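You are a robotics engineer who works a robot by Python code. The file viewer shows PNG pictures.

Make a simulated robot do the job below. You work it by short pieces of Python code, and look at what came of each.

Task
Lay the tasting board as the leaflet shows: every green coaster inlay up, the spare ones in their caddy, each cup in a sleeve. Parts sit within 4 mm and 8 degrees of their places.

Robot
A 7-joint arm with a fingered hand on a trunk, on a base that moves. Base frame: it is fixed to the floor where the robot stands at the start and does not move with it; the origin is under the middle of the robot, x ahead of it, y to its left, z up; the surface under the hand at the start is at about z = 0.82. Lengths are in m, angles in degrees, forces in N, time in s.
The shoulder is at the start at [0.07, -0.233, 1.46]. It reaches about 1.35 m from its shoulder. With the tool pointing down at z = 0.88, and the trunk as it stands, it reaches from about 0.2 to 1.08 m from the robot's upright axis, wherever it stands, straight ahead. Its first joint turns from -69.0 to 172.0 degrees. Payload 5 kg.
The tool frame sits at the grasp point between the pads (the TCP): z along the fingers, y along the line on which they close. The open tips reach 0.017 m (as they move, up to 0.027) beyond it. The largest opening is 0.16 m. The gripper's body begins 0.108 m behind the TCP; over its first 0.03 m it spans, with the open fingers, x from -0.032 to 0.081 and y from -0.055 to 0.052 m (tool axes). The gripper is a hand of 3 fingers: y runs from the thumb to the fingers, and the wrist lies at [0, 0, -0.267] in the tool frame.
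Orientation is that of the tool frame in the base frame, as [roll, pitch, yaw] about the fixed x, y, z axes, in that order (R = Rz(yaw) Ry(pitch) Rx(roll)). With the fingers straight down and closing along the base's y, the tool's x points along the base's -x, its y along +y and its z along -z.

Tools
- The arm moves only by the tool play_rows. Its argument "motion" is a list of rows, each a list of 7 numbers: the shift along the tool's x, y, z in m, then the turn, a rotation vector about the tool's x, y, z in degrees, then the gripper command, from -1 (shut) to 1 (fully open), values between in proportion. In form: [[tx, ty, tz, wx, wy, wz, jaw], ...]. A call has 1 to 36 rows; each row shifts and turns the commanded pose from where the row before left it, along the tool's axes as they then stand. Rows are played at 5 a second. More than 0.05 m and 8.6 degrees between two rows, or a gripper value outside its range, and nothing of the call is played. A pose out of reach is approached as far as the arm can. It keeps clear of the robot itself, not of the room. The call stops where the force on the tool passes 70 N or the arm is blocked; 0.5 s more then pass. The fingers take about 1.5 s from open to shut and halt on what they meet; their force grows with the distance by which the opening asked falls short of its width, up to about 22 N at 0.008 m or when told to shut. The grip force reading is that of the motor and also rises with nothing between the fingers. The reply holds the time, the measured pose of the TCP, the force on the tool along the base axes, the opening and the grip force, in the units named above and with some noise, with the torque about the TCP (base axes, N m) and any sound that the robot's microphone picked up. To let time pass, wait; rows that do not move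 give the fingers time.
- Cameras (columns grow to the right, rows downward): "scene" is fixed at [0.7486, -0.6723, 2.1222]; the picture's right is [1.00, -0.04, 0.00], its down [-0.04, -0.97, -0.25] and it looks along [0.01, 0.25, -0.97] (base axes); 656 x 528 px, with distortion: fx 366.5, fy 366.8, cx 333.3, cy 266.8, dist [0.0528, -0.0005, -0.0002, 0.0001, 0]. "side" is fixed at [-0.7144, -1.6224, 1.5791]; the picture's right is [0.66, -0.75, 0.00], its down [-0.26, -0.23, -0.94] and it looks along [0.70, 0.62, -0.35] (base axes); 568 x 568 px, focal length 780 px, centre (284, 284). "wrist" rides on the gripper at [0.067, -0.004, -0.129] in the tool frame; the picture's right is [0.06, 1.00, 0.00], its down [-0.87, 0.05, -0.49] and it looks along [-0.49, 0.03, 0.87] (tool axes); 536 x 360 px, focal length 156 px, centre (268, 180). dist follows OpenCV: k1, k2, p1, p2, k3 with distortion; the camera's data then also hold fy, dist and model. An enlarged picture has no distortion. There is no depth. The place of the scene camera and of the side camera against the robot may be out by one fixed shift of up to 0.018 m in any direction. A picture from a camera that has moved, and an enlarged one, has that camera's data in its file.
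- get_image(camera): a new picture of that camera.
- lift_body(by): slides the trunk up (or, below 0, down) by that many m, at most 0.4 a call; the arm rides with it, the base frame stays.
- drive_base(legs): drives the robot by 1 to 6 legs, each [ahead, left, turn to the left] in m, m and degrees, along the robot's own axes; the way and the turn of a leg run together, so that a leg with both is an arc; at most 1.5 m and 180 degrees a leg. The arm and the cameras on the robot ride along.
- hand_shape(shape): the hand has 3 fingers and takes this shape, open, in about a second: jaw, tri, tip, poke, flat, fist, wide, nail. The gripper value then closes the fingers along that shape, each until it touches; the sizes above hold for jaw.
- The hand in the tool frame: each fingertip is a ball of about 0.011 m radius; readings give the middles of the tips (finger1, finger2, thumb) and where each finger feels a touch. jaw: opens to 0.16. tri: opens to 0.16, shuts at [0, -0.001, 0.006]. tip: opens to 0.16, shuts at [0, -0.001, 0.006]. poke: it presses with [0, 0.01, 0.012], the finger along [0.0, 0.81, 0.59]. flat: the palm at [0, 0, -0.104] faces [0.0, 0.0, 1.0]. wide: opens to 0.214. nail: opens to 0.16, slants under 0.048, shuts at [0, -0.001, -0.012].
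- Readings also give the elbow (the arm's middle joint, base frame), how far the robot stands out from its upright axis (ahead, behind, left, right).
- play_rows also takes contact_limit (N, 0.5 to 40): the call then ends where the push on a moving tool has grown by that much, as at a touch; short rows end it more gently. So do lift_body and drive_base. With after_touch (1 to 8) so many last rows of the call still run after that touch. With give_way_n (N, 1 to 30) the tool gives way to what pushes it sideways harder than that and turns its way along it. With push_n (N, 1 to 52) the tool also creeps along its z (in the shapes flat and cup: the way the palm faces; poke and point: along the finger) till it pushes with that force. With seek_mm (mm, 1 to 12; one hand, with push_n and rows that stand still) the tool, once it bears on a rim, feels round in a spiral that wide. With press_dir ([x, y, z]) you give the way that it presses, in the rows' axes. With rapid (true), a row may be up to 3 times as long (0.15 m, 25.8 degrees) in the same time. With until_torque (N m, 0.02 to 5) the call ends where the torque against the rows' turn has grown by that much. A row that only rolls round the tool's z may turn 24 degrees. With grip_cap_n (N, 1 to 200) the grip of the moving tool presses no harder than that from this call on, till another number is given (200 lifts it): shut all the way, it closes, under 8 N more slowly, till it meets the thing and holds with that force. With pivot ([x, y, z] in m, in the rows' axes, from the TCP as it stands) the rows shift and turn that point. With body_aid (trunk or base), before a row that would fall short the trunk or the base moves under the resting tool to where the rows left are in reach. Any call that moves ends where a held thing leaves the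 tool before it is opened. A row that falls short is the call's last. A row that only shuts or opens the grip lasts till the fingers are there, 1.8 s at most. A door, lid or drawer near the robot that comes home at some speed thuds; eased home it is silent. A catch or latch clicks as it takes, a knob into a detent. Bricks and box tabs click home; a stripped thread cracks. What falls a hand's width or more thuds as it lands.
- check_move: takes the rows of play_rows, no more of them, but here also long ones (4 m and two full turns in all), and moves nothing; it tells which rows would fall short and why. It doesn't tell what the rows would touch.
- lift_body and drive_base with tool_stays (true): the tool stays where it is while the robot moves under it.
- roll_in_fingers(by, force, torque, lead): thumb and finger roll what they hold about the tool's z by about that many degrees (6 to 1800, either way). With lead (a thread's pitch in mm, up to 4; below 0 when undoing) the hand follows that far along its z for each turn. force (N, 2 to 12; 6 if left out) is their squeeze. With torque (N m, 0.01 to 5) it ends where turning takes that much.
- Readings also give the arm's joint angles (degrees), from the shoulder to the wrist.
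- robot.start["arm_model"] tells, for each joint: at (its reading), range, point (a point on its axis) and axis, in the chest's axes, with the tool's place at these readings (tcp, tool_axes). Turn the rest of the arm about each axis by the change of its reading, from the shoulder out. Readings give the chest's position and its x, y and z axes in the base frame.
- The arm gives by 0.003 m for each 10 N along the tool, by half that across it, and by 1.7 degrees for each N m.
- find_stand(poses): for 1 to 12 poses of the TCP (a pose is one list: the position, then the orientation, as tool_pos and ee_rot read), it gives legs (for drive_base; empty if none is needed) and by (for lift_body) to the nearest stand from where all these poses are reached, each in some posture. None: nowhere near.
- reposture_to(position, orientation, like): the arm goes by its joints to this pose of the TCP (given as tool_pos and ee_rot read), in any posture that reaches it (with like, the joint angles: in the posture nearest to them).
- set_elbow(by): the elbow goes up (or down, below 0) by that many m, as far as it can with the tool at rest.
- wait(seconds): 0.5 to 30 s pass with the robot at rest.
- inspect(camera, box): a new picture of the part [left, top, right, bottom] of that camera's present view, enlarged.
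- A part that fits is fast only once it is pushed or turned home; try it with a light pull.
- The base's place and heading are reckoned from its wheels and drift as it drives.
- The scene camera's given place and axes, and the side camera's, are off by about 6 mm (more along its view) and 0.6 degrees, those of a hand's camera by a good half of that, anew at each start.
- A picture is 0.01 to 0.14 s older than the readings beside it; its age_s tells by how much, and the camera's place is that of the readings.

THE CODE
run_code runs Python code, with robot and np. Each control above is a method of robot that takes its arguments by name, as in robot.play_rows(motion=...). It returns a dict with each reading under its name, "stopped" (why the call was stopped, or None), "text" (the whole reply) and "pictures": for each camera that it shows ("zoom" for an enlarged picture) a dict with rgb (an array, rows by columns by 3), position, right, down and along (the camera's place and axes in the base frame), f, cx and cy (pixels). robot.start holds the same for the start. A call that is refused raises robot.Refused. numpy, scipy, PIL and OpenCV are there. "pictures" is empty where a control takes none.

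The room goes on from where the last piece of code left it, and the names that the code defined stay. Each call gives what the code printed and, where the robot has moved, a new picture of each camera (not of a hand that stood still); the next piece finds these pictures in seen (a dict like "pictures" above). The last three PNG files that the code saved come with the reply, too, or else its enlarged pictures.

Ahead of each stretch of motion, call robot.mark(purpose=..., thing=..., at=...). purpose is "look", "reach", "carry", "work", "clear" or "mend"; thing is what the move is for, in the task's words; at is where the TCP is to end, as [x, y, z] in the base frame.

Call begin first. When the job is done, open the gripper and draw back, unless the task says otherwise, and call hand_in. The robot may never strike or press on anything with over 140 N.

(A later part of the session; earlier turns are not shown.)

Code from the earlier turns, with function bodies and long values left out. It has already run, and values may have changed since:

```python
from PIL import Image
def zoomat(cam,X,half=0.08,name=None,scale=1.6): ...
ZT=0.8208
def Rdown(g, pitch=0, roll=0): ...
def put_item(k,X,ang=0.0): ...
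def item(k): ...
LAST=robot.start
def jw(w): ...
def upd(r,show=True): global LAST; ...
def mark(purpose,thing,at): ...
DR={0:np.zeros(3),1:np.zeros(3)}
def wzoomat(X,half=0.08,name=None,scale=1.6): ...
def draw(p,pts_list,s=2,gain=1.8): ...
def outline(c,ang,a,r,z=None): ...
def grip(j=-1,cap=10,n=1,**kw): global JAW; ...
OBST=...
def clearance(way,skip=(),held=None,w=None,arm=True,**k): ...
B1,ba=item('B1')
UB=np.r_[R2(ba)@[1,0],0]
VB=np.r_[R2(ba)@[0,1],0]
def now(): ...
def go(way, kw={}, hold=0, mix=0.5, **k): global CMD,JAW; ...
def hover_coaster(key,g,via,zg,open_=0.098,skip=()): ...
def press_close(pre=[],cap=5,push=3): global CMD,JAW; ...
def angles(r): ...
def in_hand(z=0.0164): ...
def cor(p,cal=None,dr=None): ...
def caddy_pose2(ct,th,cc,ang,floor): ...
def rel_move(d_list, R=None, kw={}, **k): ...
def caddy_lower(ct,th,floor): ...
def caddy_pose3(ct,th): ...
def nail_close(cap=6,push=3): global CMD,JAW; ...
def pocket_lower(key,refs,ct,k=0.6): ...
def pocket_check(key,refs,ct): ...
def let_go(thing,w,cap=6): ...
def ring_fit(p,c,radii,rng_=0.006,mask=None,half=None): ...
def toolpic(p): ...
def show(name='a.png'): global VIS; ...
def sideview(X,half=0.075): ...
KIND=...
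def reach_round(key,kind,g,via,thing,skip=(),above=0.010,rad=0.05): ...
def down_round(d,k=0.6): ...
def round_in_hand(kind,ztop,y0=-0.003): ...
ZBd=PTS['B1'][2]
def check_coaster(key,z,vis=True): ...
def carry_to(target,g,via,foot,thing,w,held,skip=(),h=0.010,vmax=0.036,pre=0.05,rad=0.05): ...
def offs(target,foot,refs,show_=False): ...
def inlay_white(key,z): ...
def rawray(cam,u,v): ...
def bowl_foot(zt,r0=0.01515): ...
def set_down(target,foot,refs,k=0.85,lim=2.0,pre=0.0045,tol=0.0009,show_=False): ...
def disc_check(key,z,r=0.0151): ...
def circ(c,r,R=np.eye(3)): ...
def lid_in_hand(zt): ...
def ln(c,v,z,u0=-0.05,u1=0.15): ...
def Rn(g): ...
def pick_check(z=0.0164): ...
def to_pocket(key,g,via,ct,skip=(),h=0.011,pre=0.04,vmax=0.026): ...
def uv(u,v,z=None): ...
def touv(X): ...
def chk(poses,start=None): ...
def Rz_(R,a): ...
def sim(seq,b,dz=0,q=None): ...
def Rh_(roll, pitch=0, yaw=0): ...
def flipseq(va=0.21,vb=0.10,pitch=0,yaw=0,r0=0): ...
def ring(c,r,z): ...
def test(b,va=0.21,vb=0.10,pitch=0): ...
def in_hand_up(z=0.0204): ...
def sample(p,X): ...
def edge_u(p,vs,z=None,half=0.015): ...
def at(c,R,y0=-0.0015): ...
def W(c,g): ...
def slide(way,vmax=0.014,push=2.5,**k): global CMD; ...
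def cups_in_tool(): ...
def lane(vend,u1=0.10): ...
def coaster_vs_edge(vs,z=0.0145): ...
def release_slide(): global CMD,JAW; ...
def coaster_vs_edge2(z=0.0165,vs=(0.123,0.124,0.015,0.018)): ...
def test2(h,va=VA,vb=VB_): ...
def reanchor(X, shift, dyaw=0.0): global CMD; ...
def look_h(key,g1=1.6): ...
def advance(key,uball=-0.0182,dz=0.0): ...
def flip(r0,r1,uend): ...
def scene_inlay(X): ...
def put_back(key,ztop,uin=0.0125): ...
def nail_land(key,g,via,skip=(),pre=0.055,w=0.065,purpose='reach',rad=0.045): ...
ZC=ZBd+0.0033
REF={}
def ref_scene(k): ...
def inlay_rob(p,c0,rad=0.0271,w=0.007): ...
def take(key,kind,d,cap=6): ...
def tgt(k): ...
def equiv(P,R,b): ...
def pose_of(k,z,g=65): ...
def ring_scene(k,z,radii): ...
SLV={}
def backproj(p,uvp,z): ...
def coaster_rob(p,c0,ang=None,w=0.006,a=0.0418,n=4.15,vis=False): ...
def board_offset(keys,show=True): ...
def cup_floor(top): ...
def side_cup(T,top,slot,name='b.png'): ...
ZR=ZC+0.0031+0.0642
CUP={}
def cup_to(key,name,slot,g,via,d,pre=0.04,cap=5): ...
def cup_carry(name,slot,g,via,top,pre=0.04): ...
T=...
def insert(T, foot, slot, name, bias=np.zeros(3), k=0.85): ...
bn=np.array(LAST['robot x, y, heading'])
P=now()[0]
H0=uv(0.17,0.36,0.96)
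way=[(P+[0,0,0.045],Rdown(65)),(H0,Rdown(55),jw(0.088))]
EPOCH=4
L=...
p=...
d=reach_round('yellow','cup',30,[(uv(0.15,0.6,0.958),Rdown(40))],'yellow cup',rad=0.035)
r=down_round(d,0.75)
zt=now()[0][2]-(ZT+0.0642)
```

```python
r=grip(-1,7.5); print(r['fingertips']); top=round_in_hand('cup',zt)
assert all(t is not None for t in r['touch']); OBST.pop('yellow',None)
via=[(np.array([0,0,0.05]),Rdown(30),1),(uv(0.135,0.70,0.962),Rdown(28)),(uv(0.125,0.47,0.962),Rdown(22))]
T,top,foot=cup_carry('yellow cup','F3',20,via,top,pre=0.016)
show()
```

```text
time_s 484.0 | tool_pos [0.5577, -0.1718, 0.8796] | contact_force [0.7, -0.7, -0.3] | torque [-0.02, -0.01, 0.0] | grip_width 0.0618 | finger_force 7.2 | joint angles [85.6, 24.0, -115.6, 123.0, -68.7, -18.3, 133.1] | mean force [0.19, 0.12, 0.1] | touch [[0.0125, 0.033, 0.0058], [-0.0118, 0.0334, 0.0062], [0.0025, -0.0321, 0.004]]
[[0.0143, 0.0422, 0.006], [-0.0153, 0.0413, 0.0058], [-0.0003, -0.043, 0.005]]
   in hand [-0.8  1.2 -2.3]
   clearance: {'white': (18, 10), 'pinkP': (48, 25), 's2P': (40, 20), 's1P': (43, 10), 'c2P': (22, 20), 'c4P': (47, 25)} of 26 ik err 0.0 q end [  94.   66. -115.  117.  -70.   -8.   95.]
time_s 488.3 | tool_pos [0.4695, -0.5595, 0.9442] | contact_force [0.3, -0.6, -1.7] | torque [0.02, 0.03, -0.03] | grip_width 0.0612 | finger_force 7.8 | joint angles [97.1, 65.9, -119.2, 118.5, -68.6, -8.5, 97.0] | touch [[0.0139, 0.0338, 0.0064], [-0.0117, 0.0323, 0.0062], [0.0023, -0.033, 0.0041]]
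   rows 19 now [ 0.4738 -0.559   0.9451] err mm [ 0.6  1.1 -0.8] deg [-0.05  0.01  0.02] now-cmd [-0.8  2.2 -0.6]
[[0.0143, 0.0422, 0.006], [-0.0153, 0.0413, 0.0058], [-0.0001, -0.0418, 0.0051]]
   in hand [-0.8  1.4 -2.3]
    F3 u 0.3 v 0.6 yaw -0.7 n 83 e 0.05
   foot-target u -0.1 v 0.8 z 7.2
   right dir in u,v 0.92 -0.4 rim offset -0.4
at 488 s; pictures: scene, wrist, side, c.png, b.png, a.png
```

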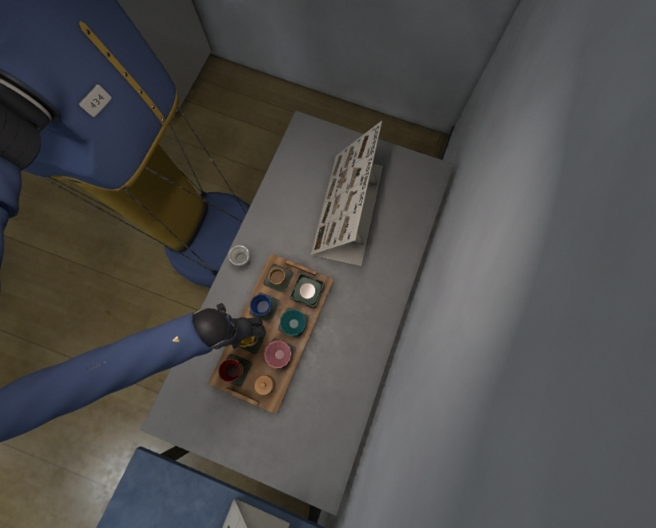

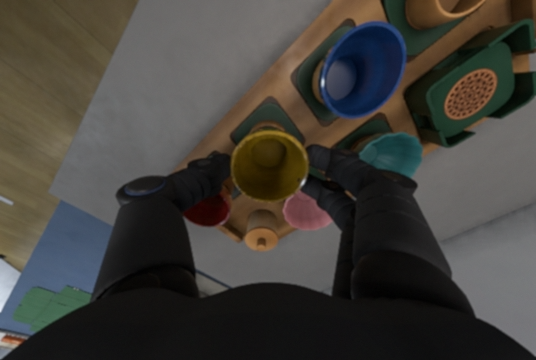

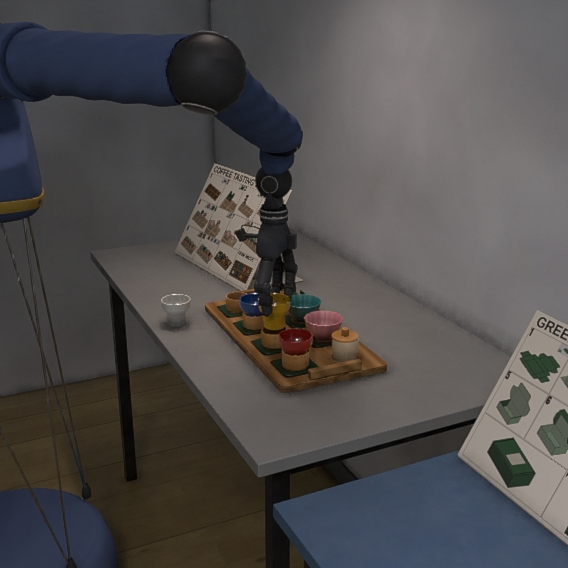

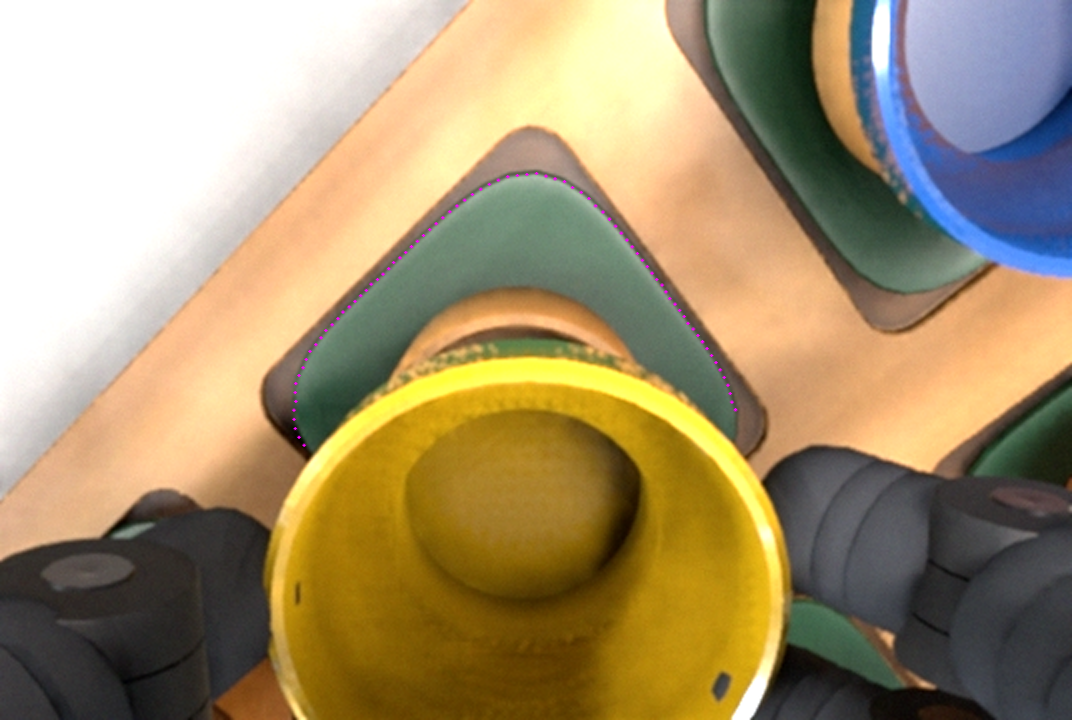

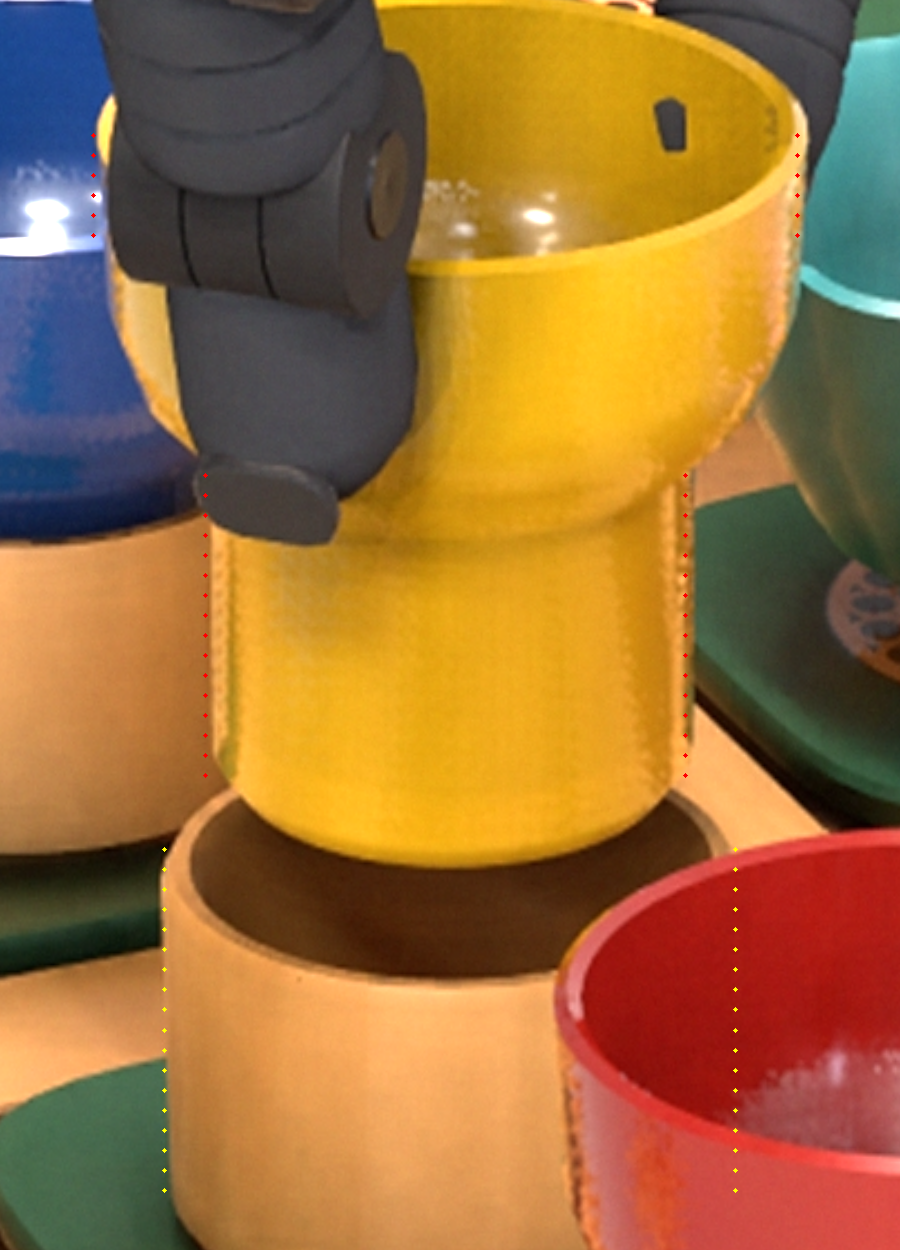

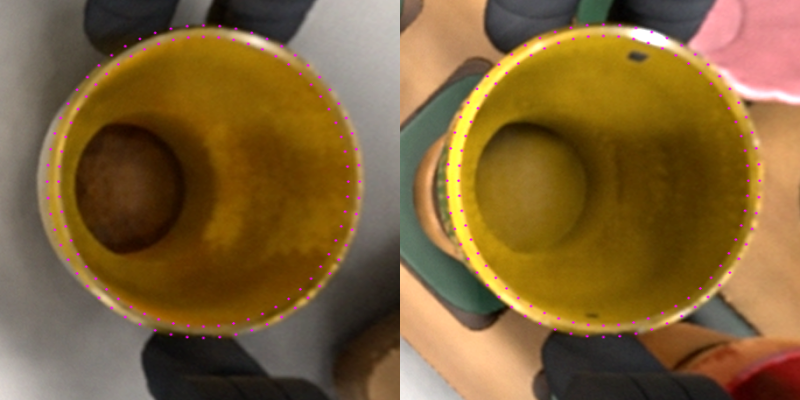

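```python
e=insert(T,foot,'F3','yellow cup',bias=0.0004*UB); side_cup(T,top,'F3')
show()
```

```text
foot-target u -0.1 v 0.8 z 7.2
time_s 489.6 | tool_pos [0.4685, -0.5605, 0.9341] | contact_force [-0.2, 0.2, -1.8] | torque [-0.02, 0.02, -0.02] | grip_width 0.0612 | finger_force 7.2 | joint angles [96.1, 65.8, -119.3, 118.0, -67.6, -9.1, 96.5] | touch [[0.0147, 0.0335, 0.0071], [-0.0121, 0.0331, 0.0067], [0.0022, -0.033, 0.0029]]
   rows 4 now [ 0.4741 -0.561   0.9355] err mm [ 0.   0.8 -0. ] deg [-0.14 -0.02 -0.06] now-cmd [ 0.   0.8 -0. ]
   foot-target u 0.9 v -0.5 z -2.4
time_s 492.0 | tool_pos [0.4675, -0.5625, 0.9056] | contact_force [0.0, 0.2, 0.3] | torque [0.04, 0.02, 0.0] | grip_width 0.0615 | finger_force 7.7 | joint angles [93.0, 65.1, -119.9, 116.3, -64.7, -11.0, 95.2] | touch [[0.0134, 0.0341, 0.006], [-0.0122, 0.033, 0.0066], [0.0019, -0.0331, 0.0035]]
   >> stopped in row 9: the force on the tool changed by as much as was asked; the commanded pose now lies on the row's line, as far along as the tool got {}
   rows 9 now [ 0.4723 -0.5596  0.9063] err mm [-1.1  1.4  4.9] deg [-0.08 -0.06 -0.1 ] now-cmd [-1.1  1.4 -0. ]
   foot-target u -1.3 v -1.6 z -31.5
   right dir in u,v 0.92 -0.4 rim offset -0.7
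at 492 s; pictures: scene, wrist, side, b.png, a.png
```

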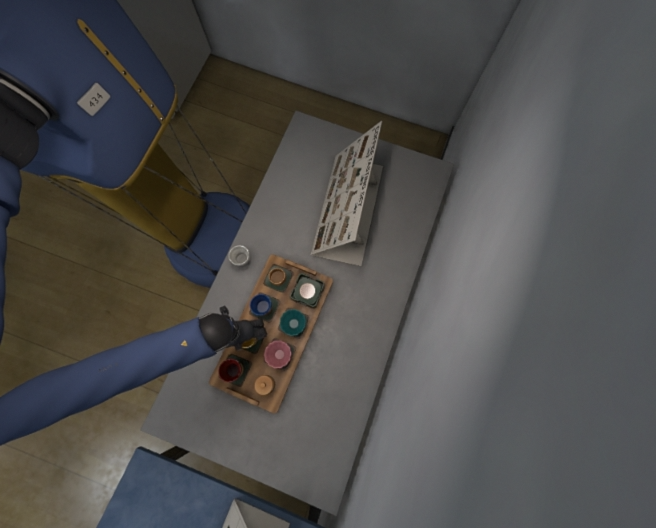

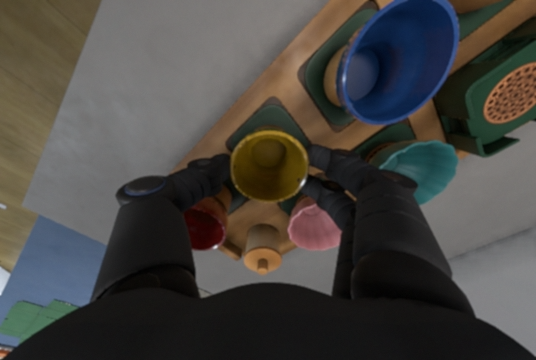

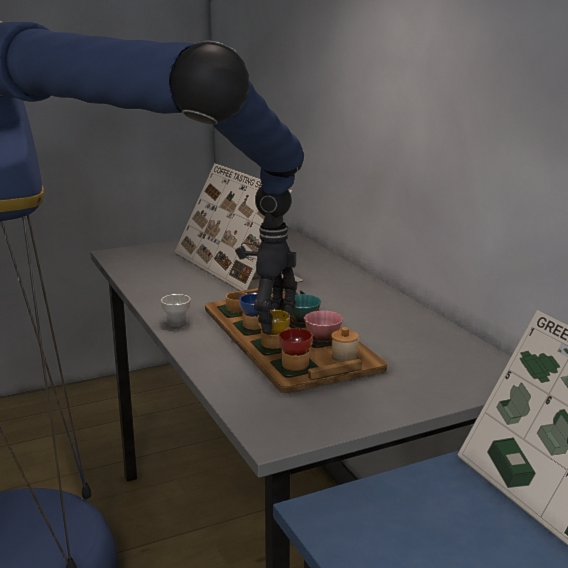

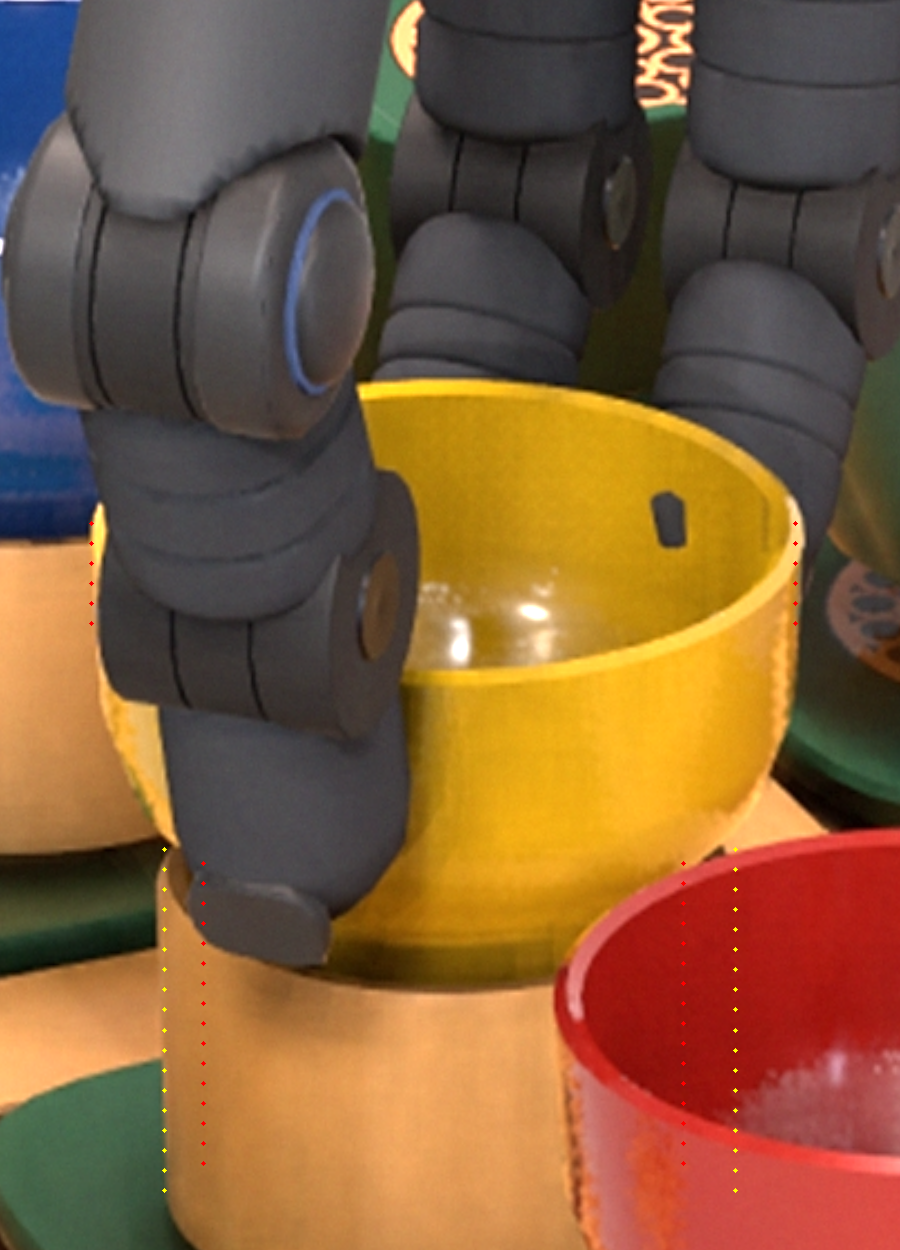

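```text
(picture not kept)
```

```python
ps=zoomat('side',T-[0,0,0.015],0.05); Image.fromarray(draw(ps,[(ring(T,0.0285,ZC+0.003),(255,255,0)),(ring(T,0.0285,ZC+0.0345),(0,255,255)),(ring(SLV['F4'],0.0285,ZC+0.0345),(0,255,255)),(ring(SLV['F2'],0.0285,ZC+0.003),(255,255,0))],1.8,2.4)).save('b.png')
p=zoomat('scene',T,0.06); Image.fromarray(draw(p,[(ring(T,0.0285,ZC+0.003),(255,255,0)),(ring(T,0.0357,ZR),(0,255,255))],1.6,2.2)).save('c.png')
p=wzoomat(T,0.05); off,_=board_offset(['F3'],False); Image.fromarray(draw(p,[(ring(T+off,0.0285,ZC+0.003),(255,0,0)),(ring(T+off,0.0357,ZR),(0,255,255))],2,2.4)).save('d.png')
```

```text
at 492 s; pictures: b.png, c.png, d.png
```

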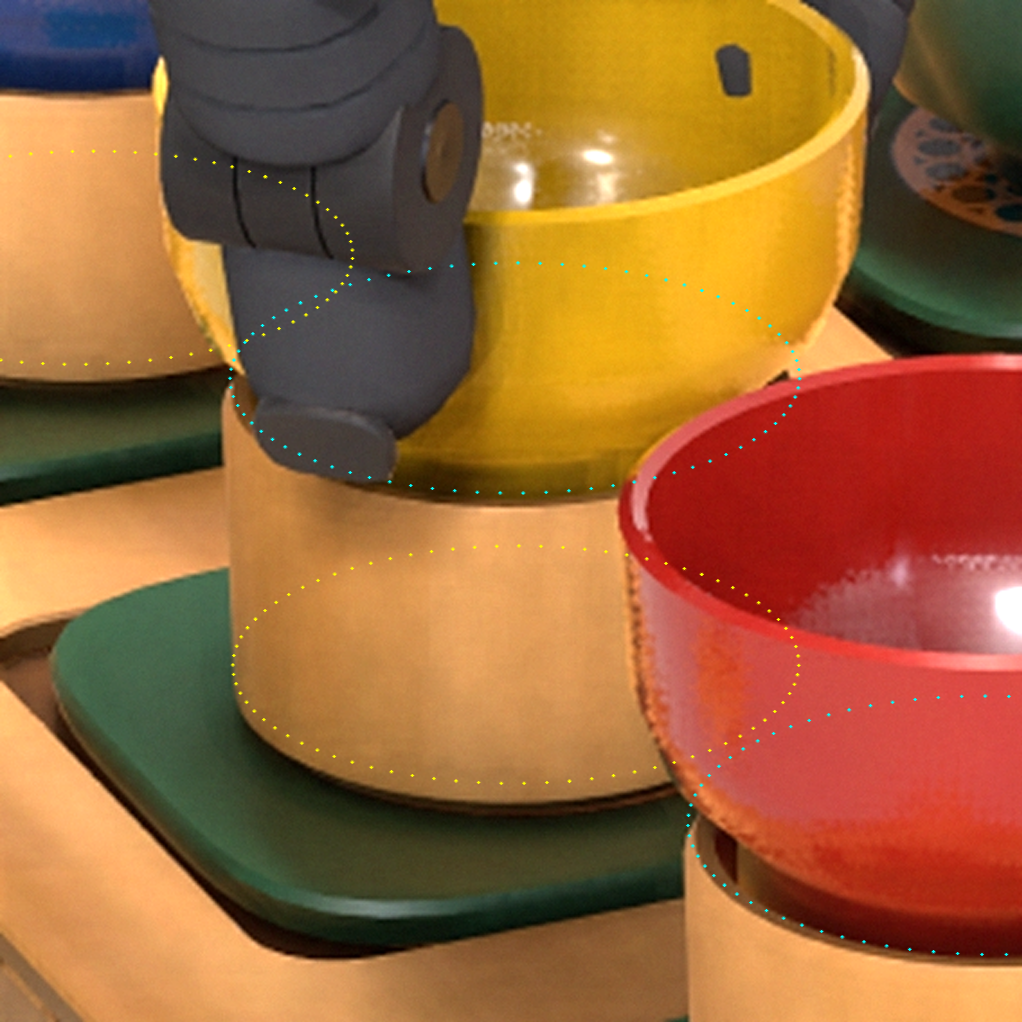

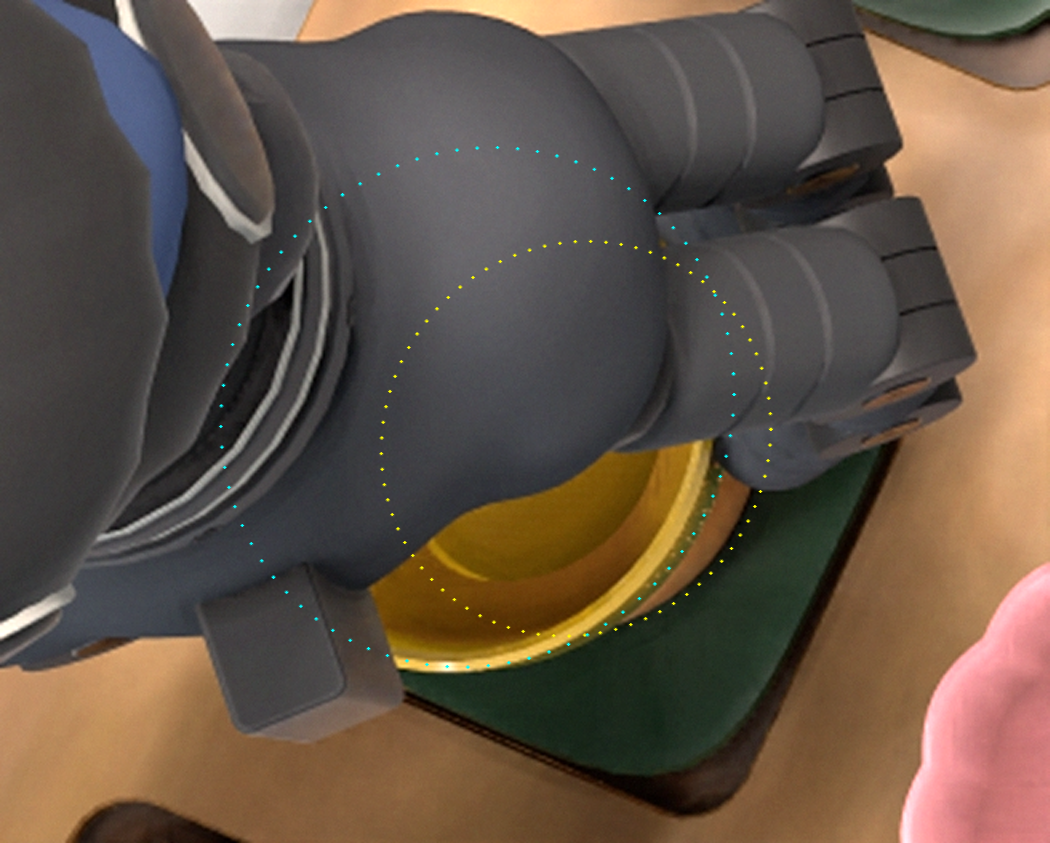

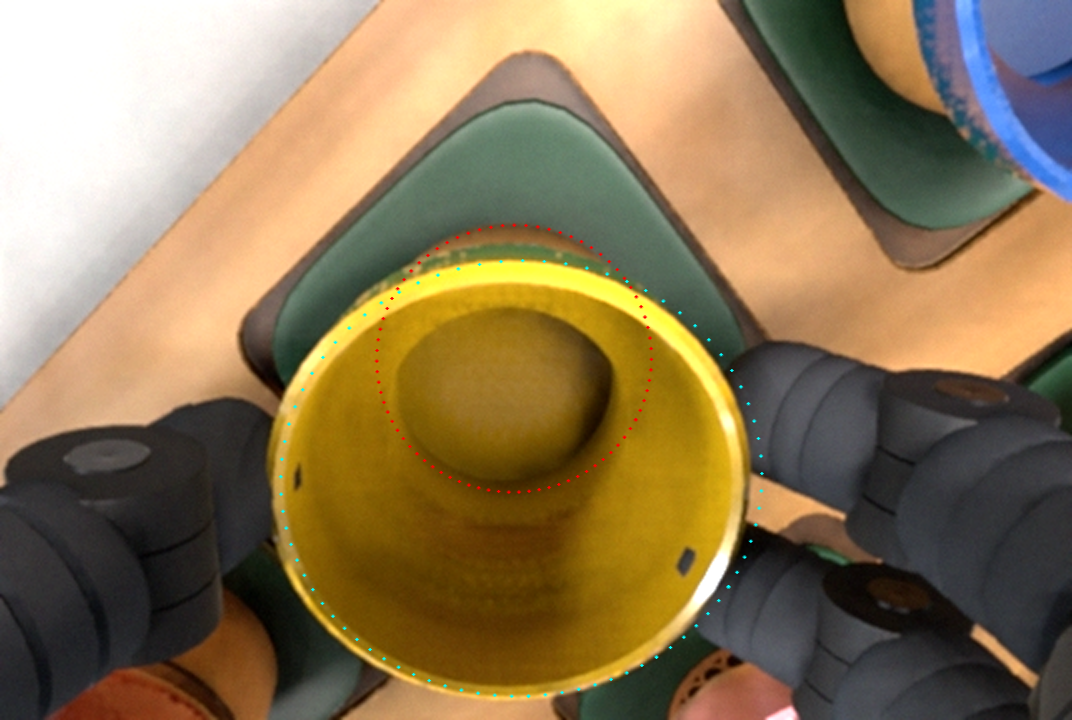

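```python
r=let_go('yellow cup',0.084,cap=7); angles(r); assert r['grip_width']>0.08
OBST['c3P']=(np.r_[T[:2],ZR],0.0355); P=now()[0]
via=[(P+[0,0,0.045],Rdown(20)),(uv(0.12,0.49,0.955),Rdown(20),jw(0.088))]
d=reach_round('white','cup',20,via,'white cup',skip=('c3P','s3P'),rad=0.03)
CUP['F3']=ring_scene('F3',ZR,KIND['cup']['radii'])
show()
```

```text
time_s 493.2 | tool_pos [0.4676, -0.5623, 0.9058] | contact_force [0.1, -0.3, 0.4] | torque [-0.01, 0.01, 0.0] | grip_width 0.0838 | finger_force 0.0 | joint angles [93.0, 65.1, -119.9, 116.3, -64.7, -11.0, 95.2] | mean force [-0.19, 0.0, 0.25]
   tips [[0.0152, 0.0524, 0.0058], [-0.0147, 0.0522, 0.0062], [-0.0005, -0.0545, 0.0051]] angles [None, None, None]
   clearance: {'pinkP': (30, 0), 's2P': (46, 0), 'c2P': (25, 2), 'c4P': (37, 0)} of 19 ik err 0.0 q end [  85.   42. -116.  136.  -72.  -23.  137.]
   clearance: {} of 3 ik err 0 q end [  93.   65. -120.  116.  -65.  -11.   95.]
time_s 496.1 | tool_pos [0.4337, -0.275, 0.9133] | contact_force [-0.1, 0.1, 1.3] | torque [-0.01, -0.01, -0.02] | grip_width 0.0872 | finger_force 0.1 | joint angles [87.2, 41.5, -118.3, 137.3, -70.4, -23.6, 139.1]
   rows 12 now [ 0.436  -0.274   0.9139] err mm [-1.7  0.6  1.7] deg [-0.12 -0.09 -0.1 ] now-cmd [-2.   1.4  1.6]
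   correction [  1.7  -0.8 -33.7]
   F3: from pocket u -1.2 v -0.8 | from coaster u -1.7 v -0.9
at 496 s; pictures: scene, wrist, side, a.png
```

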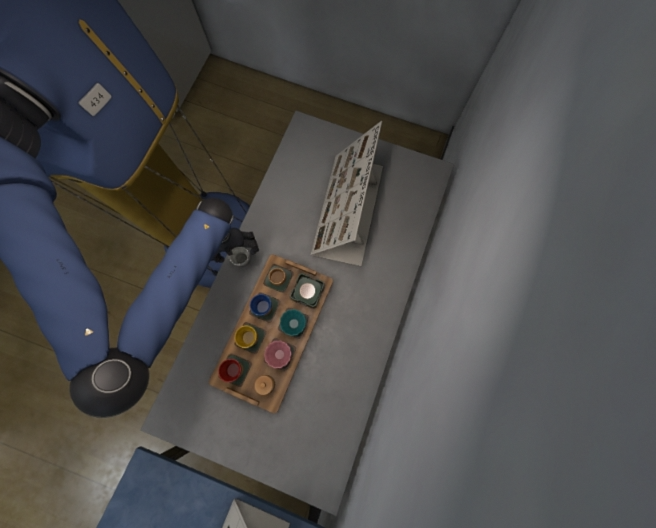

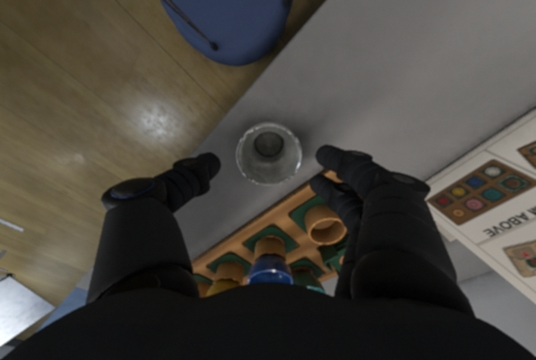

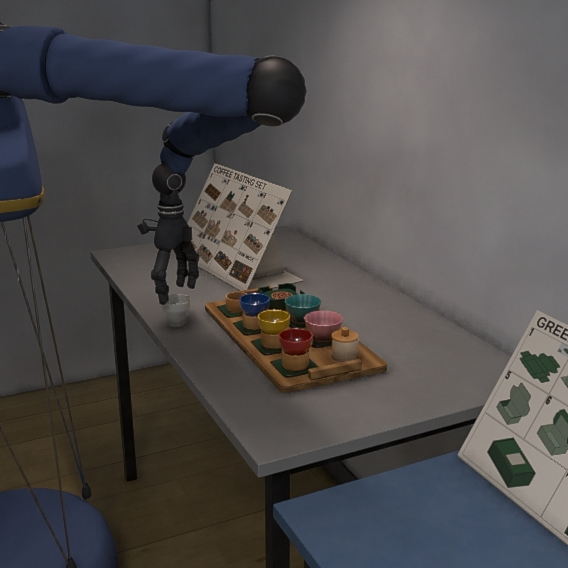

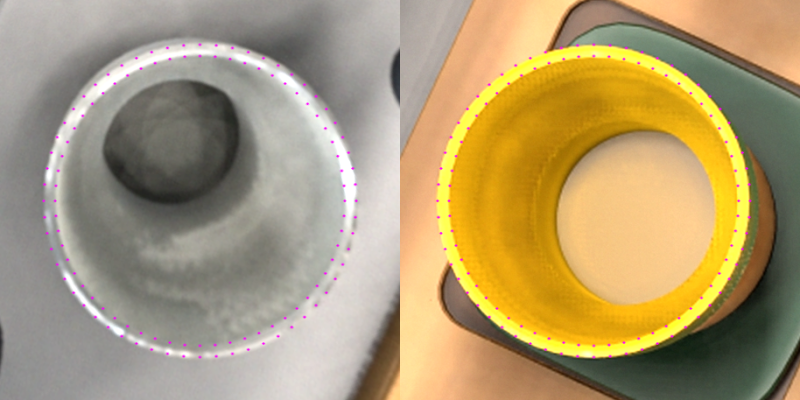

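```python
r=down_round(d,0.8); zt=now()[0][2]-(ZT+0.0642)
r=grip(-1,7.5); print(r['fingertips']); top=round_in_hand('cup',zt)
assert all(t is not None for t in r['touch']); OBST.pop('white',None)
via=[(np.array([0,0,0.04]),Rdown(20),1),(uv(0.12,0.628,0.958),Rdown(20))]
T,top,foot=cup_carry('white cup','F1',20,via,top,pre=0.014)
show()
```

```text
time_s 497.3 | tool_pos [0.4351, -0.2753, 0.8793] | contact_force [0.0, 0.1, 0.0] | torque [-0.01, 0.01, 0.02] | grip_width 0.0872 | finger_force 0.1 | joint angles [84.2, 41.3, -119.6, 134.4, -68.0, -26.2, 135.8]
   rows 4 now [ 0.4389 -0.2748  0.8805] err mm [-0.5  1.2  1.9] deg [-0.01 -0.08 -0.09] now-cmd [-0.5  1.2  1.9]
time_s 498.8 | tool_pos [0.4351, -0.2755, 0.8794] | contact_force [-0.8, -0.1, 0.4] | torque [0.04, 0.01, -0.01] | grip_width 0.0619 | finger_force 7.7 | joint angles [84.2, 41.4, -119.6, 134.4, -68.0, -26.2, 135.8] | mean force [0.06, 0.08, -0.1] | touch [[0.0112, 0.0349, 0.0058], [-0.0111, 0.0328, 0.0061], [-0.0001, -0.0329, 0.0036]]
[[0.0147, 0.0419, 0.0066], [-0.0147, 0.0414, 0.0064], [-0.0002, -0.0426, 0.0049]]
   in hand [ 0.   0.4 -3.7]
   clearance: {'caddyP': (43, 11), 'c2P': (48, 11)} of 12 ik err 0.0 q end [  92.   43. -114.  121.  -70.  -10.  122.]
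time_s 501.2 | tool_pos [0.566, -0.3539, 0.9436] | contact_force [1.1, 0.3, -0.7] | torque [-0.02, 0.0, -0.01] | grip_width 0.0613 | finger_force 7.0 | joint angles [91.2, 43.1, -114.1, 121.5, -69.6, -11.4, 122.9] | touch [[0.0114, 0.0342, 0.0065], [-0.0107, 0.0329, 0.0063], [0.0005, -0.0326, 0.0035]]
   rows 10 now [ 0.5702 -0.3528  0.9441] err mm [ 0.7  0.8 -0.4] deg [ 0.13  0.13 -0.08] now-cmd [0.4 1.2 0.8]
[[0.0147, 0.0419, 0.0066], [-0.0152, 0.0399, 0.006], [0.0002, -0.0421, 0.0042]]
   in hand [-0.4  1.4 -3.7]
    F1 u 1.2 v -0.0 yaw -0.2 n 80 e 0.11
   foot-target u -0.1 v 1.6 z 7.6
   right dir in u,v 0.94 -0.35 rim offset -0.4
at 501 s; pictures: scene, wrist, side, c.png, b.png, a.png
```

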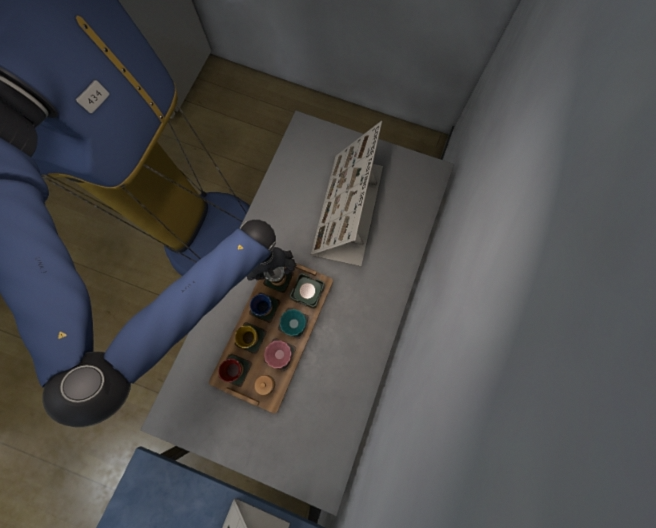

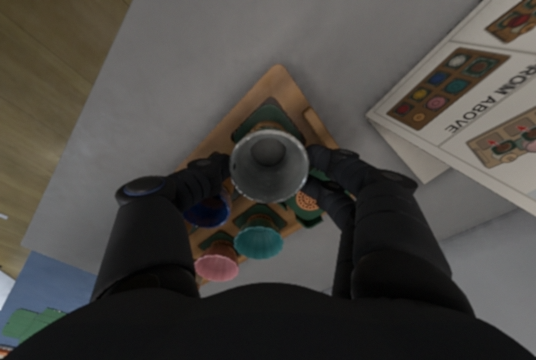

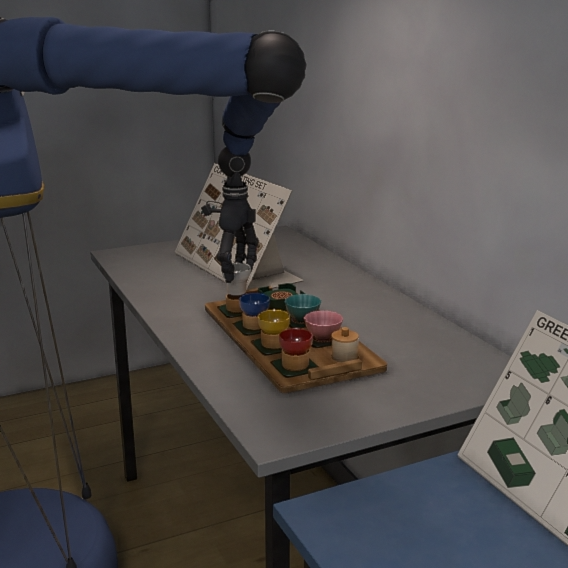

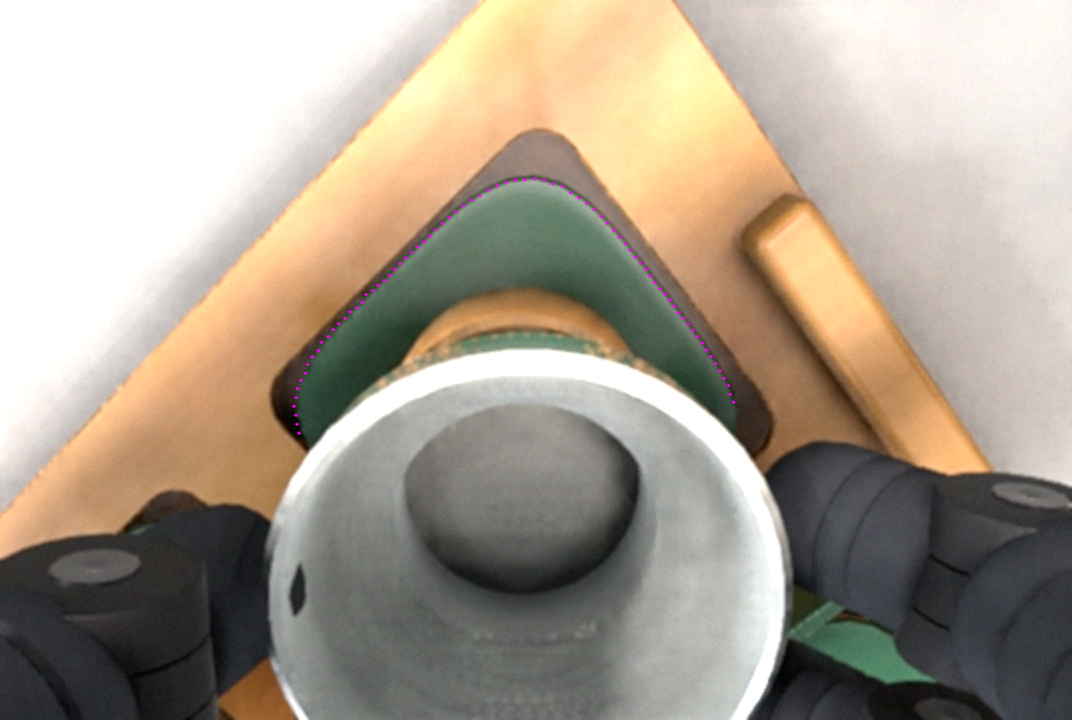

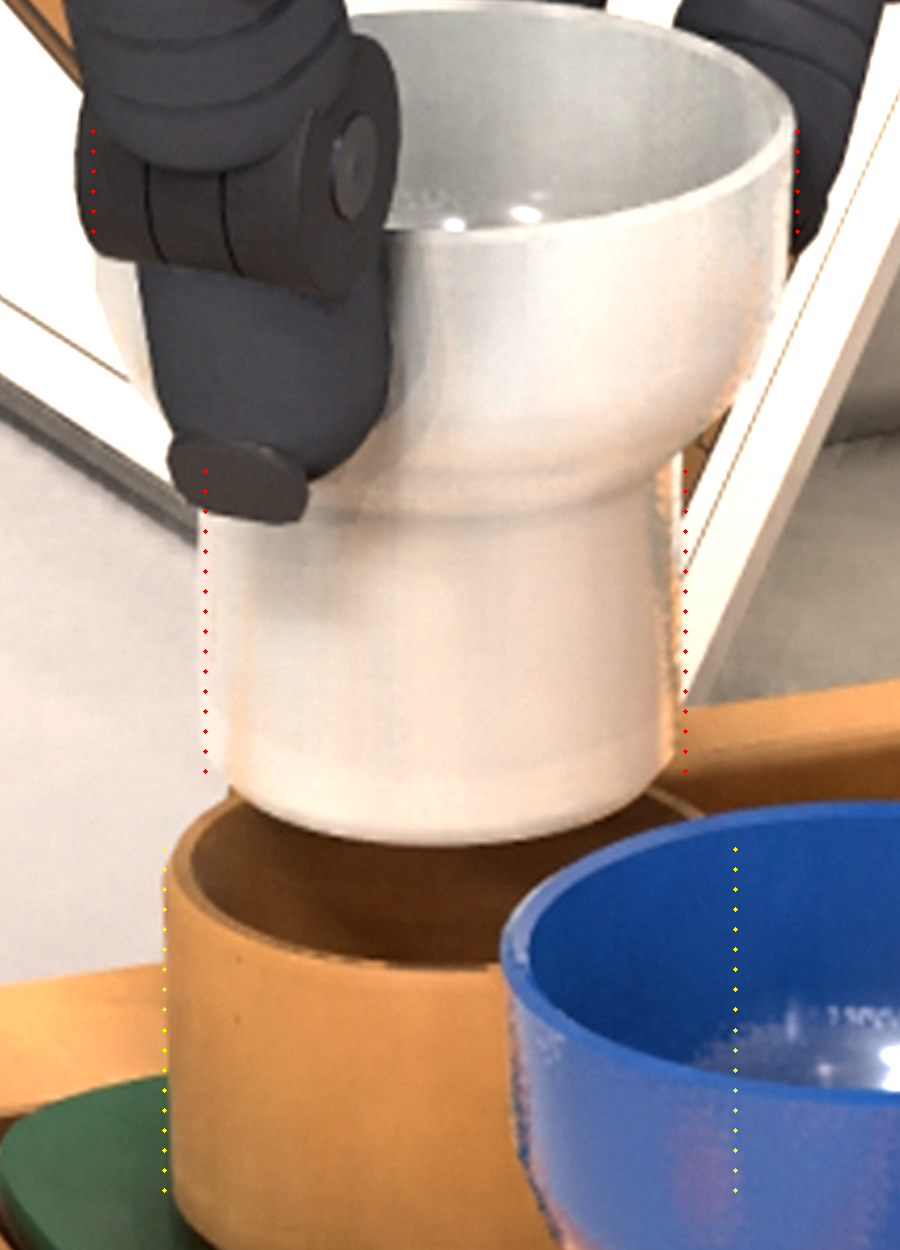

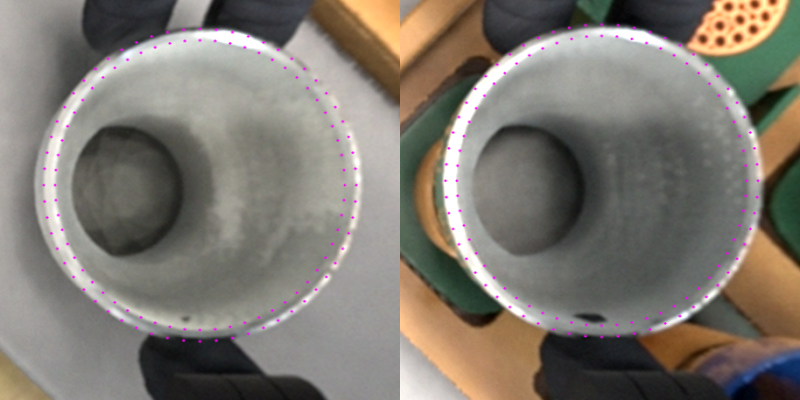

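```python
e=insert(T,foot,'F1','white cup',bias=-0.0008*UB-0.0005*VB); side_cup(T,top,'F1')
show()
```

```text
foot-target u -0.0 v 1.6 z 7.6
time_s 502.3 | tool_pos [0.5659, -0.3545, 0.9328] | contact_force [-0.5, 0.2, -0.5] | torque [0.0, -0.02, -0.02] | grip_width 0.0613 | finger_force 7.2 | joint angles [90.3, 43.1, -114.3, 120.9, -69.1, -12.2, 122.3] | touch [[0.0112, 0.035, 0.006], [-0.0115, 0.0332, 0.0061], [-0.0001, -0.033, 0.0042]]
   rows 4 now [ 0.5685 -0.3529  0.934 ] err mm [-1.6  2.2  1.2] deg [-0.02  0.05 -0.07] now-cmd [-1.6  2.2  1.2]
   foot-target u 0.1 v 1.0 z -2.5
time_s 504.7 | tool_pos [0.5651, -0.3556, 0.9035] | contact_force [0.2, -0.1, -0.4] | torque [-0.01, -0.01, 0.02] | grip_width 0.0613 | finger_force 7.6 | joint angles [87.6, 42.9, -114.7, 119.1, -67.5, -14.3, 120.5] | touch [[0.0109, 0.0346, 0.0056], [-0.0103, 0.0329, 0.0048], [-0.0004, -0.0327, 0.0039]]
   >> stopped in row 9: the force on the tool changed by as much as was asked; the commanded pose now lies on the row's line, as far along as the tool got {}
   rows 9 now [ 0.5684 -0.3548  0.9044] err mm [-2.   0.9  5.6] deg [ 0.    0.02 -0.07] now-cmd [-2.   0.9  0. ]
   foot-target u 0.3 v -1.0 z -32.1
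   right dir in u,v 0.94 -0.35 rim offset 0.7
at 505 s; pictures: scene, wrist, side, b.png, a.png
```

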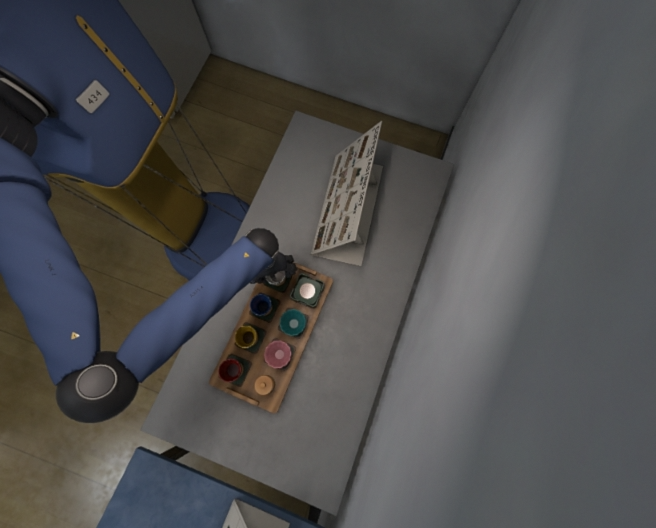

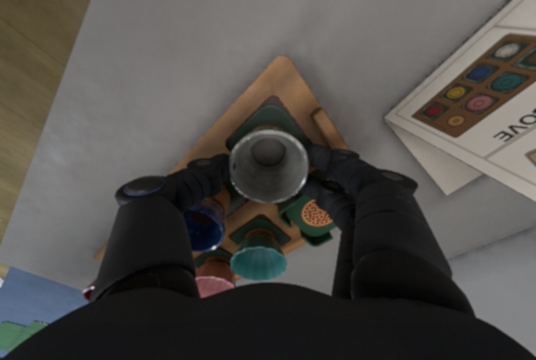

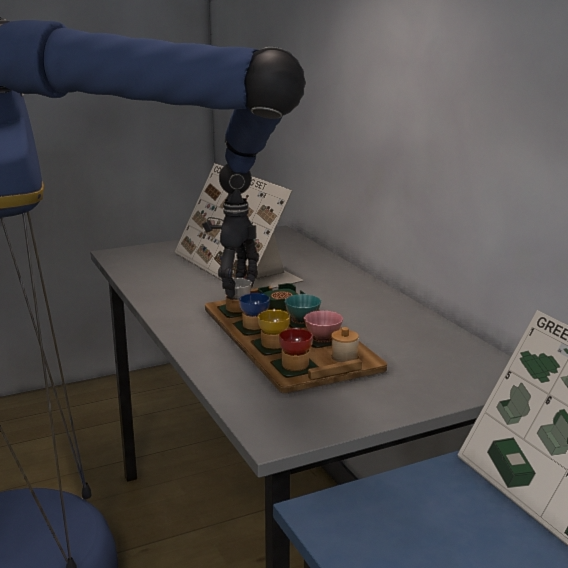

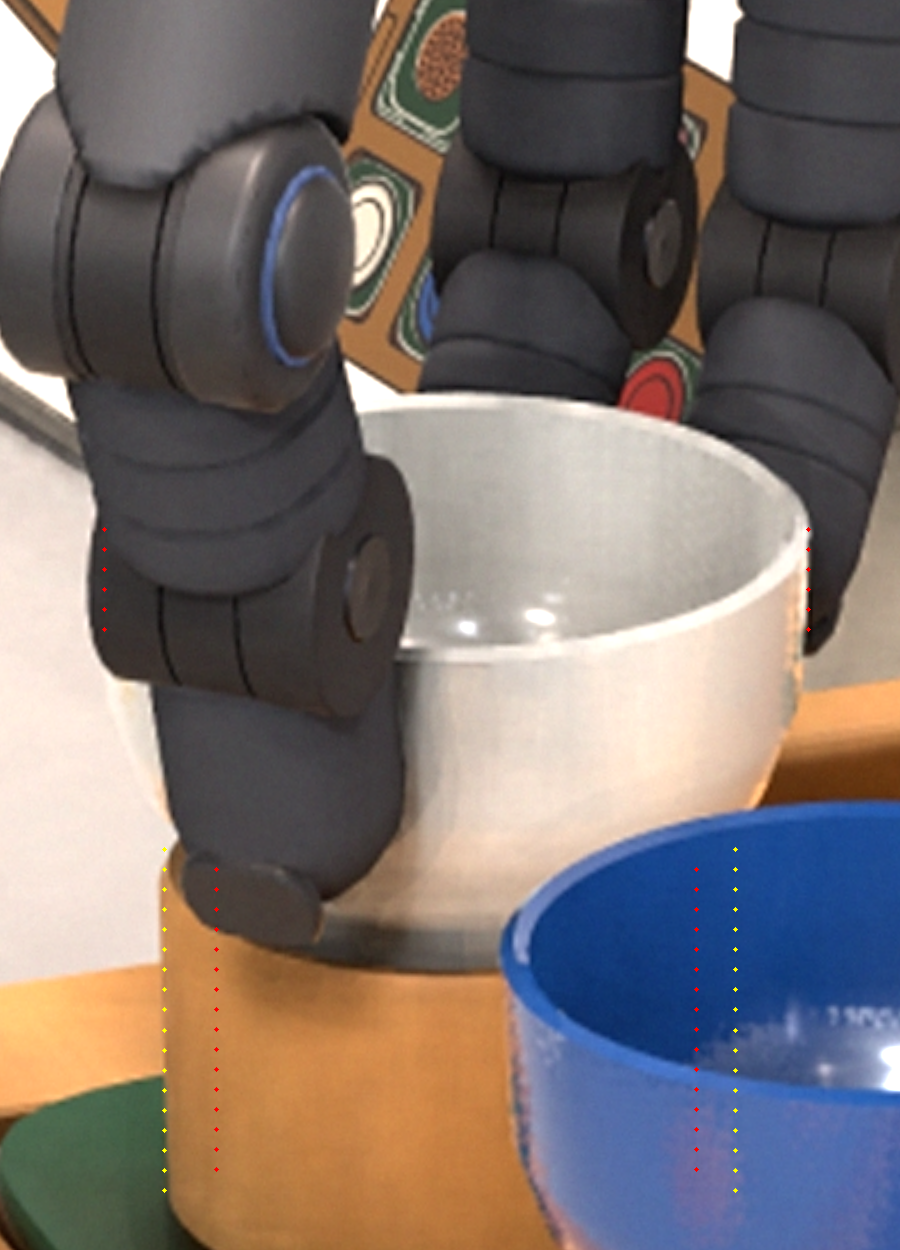

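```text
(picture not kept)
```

```python
r=let_go('white cup',0.084,cap=7); angles(r); assert r['grip_width']>0.08
OBST['c1P']=(np.r_[T[:2],ZR],0.0355); P=now()[0]; Hh=uv(0.10,0.85,1.01)
way=[(P+[0,0,0.05],Rdown(20)),(Hh,Rdown(40),1.0)]
print(chk([w[:2] for w in way])[:150]); assert clearance(way,skip=('c1P','s1P'),rad=0.025)>0.015
mark('clear','white cup',Hh); r=go(way,rad=0.025); assert not r['stopped']
Bc=(item('F2')[0]+item('B3')[0])/2
p=zoomat('scene',Bc,0.30); Image.fromarray(draw(p,[],1.8,1.9)).save('b.png')
p=zoomat('side',Bc+[0,0,0.02],0.27); Image.fromarray(draw(p,[],2.0,2.2)).save('c.png')
for k in('F1','F2','F3','F4'): CUP[k]=ring_scene(k,ZR,KIND['cup']['radii'])
show()
```

```text
time_s 505.8 | tool_pos [0.5651, -0.3556, 0.9037] | contact_force [-0.4, 0.8, 0.3] | torque [0.0, -0.01, -0.01] | grip_width 0.0825 | finger_force 0.0 | joint angles [87.7, 42.9, -114.7, 119.1, -67.6, -14.3, 120.5] | mean force [0.41, 0.1, -0.05]
   tips [[0.0159, 0.0519, 0.0063], [-0.0153, 0.0518, 0.0055], [0.0006, -0.0551, 0.0043]] angles [None, None, None]
every row is in reach
fingertips at the last pose, as now bent (base frame): [[0.583, -0.044, 1.004], [0.603, -0.067, 1.004], [0.512, -0.124, 1.005]]
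   clearance: {'caddyP': (35, 0), 'c2P': (36, 0)} of 17 ik err 0.0 q end [  93.   16. -107.  129.  -75.   -8.  138.]
time_s 508.5 | tool_pos [0.553, -0.0872, 1.0095] | contact_force [-0.6, 0.1, 0.1] | torque [0.0, -0.01, -0.04] | grip_width 0.1599 | finger_force 0.0 | joint angles [96.8, 14.6, -110.8, 130.3, -71.2, -7.6, 139.8]
   rows 11 now [ 0.555  -0.0862  1.0097] err mm [-0.6  3.2 -0.3] deg [ 0.04 -0.2   0.32] now-cmd [-1.5  3.7 -0.2]
   F1: from pocket u -1.7 v -2.1 | from coaster u -1.8 v -0.8
   F2: from pocket u -1.6 v -1.8 | from coaster u -0.7 v -2.4
   F3: from pocket u -1.1 v -1.0 | from coaster u -1.6 v -1.1
   F4: from pocket u -0.6 v -0.1 | from coaster u 0.8 v 0.3
at 508 s; pictures: scene, wrist, side, b.png, c.png, a.png
```

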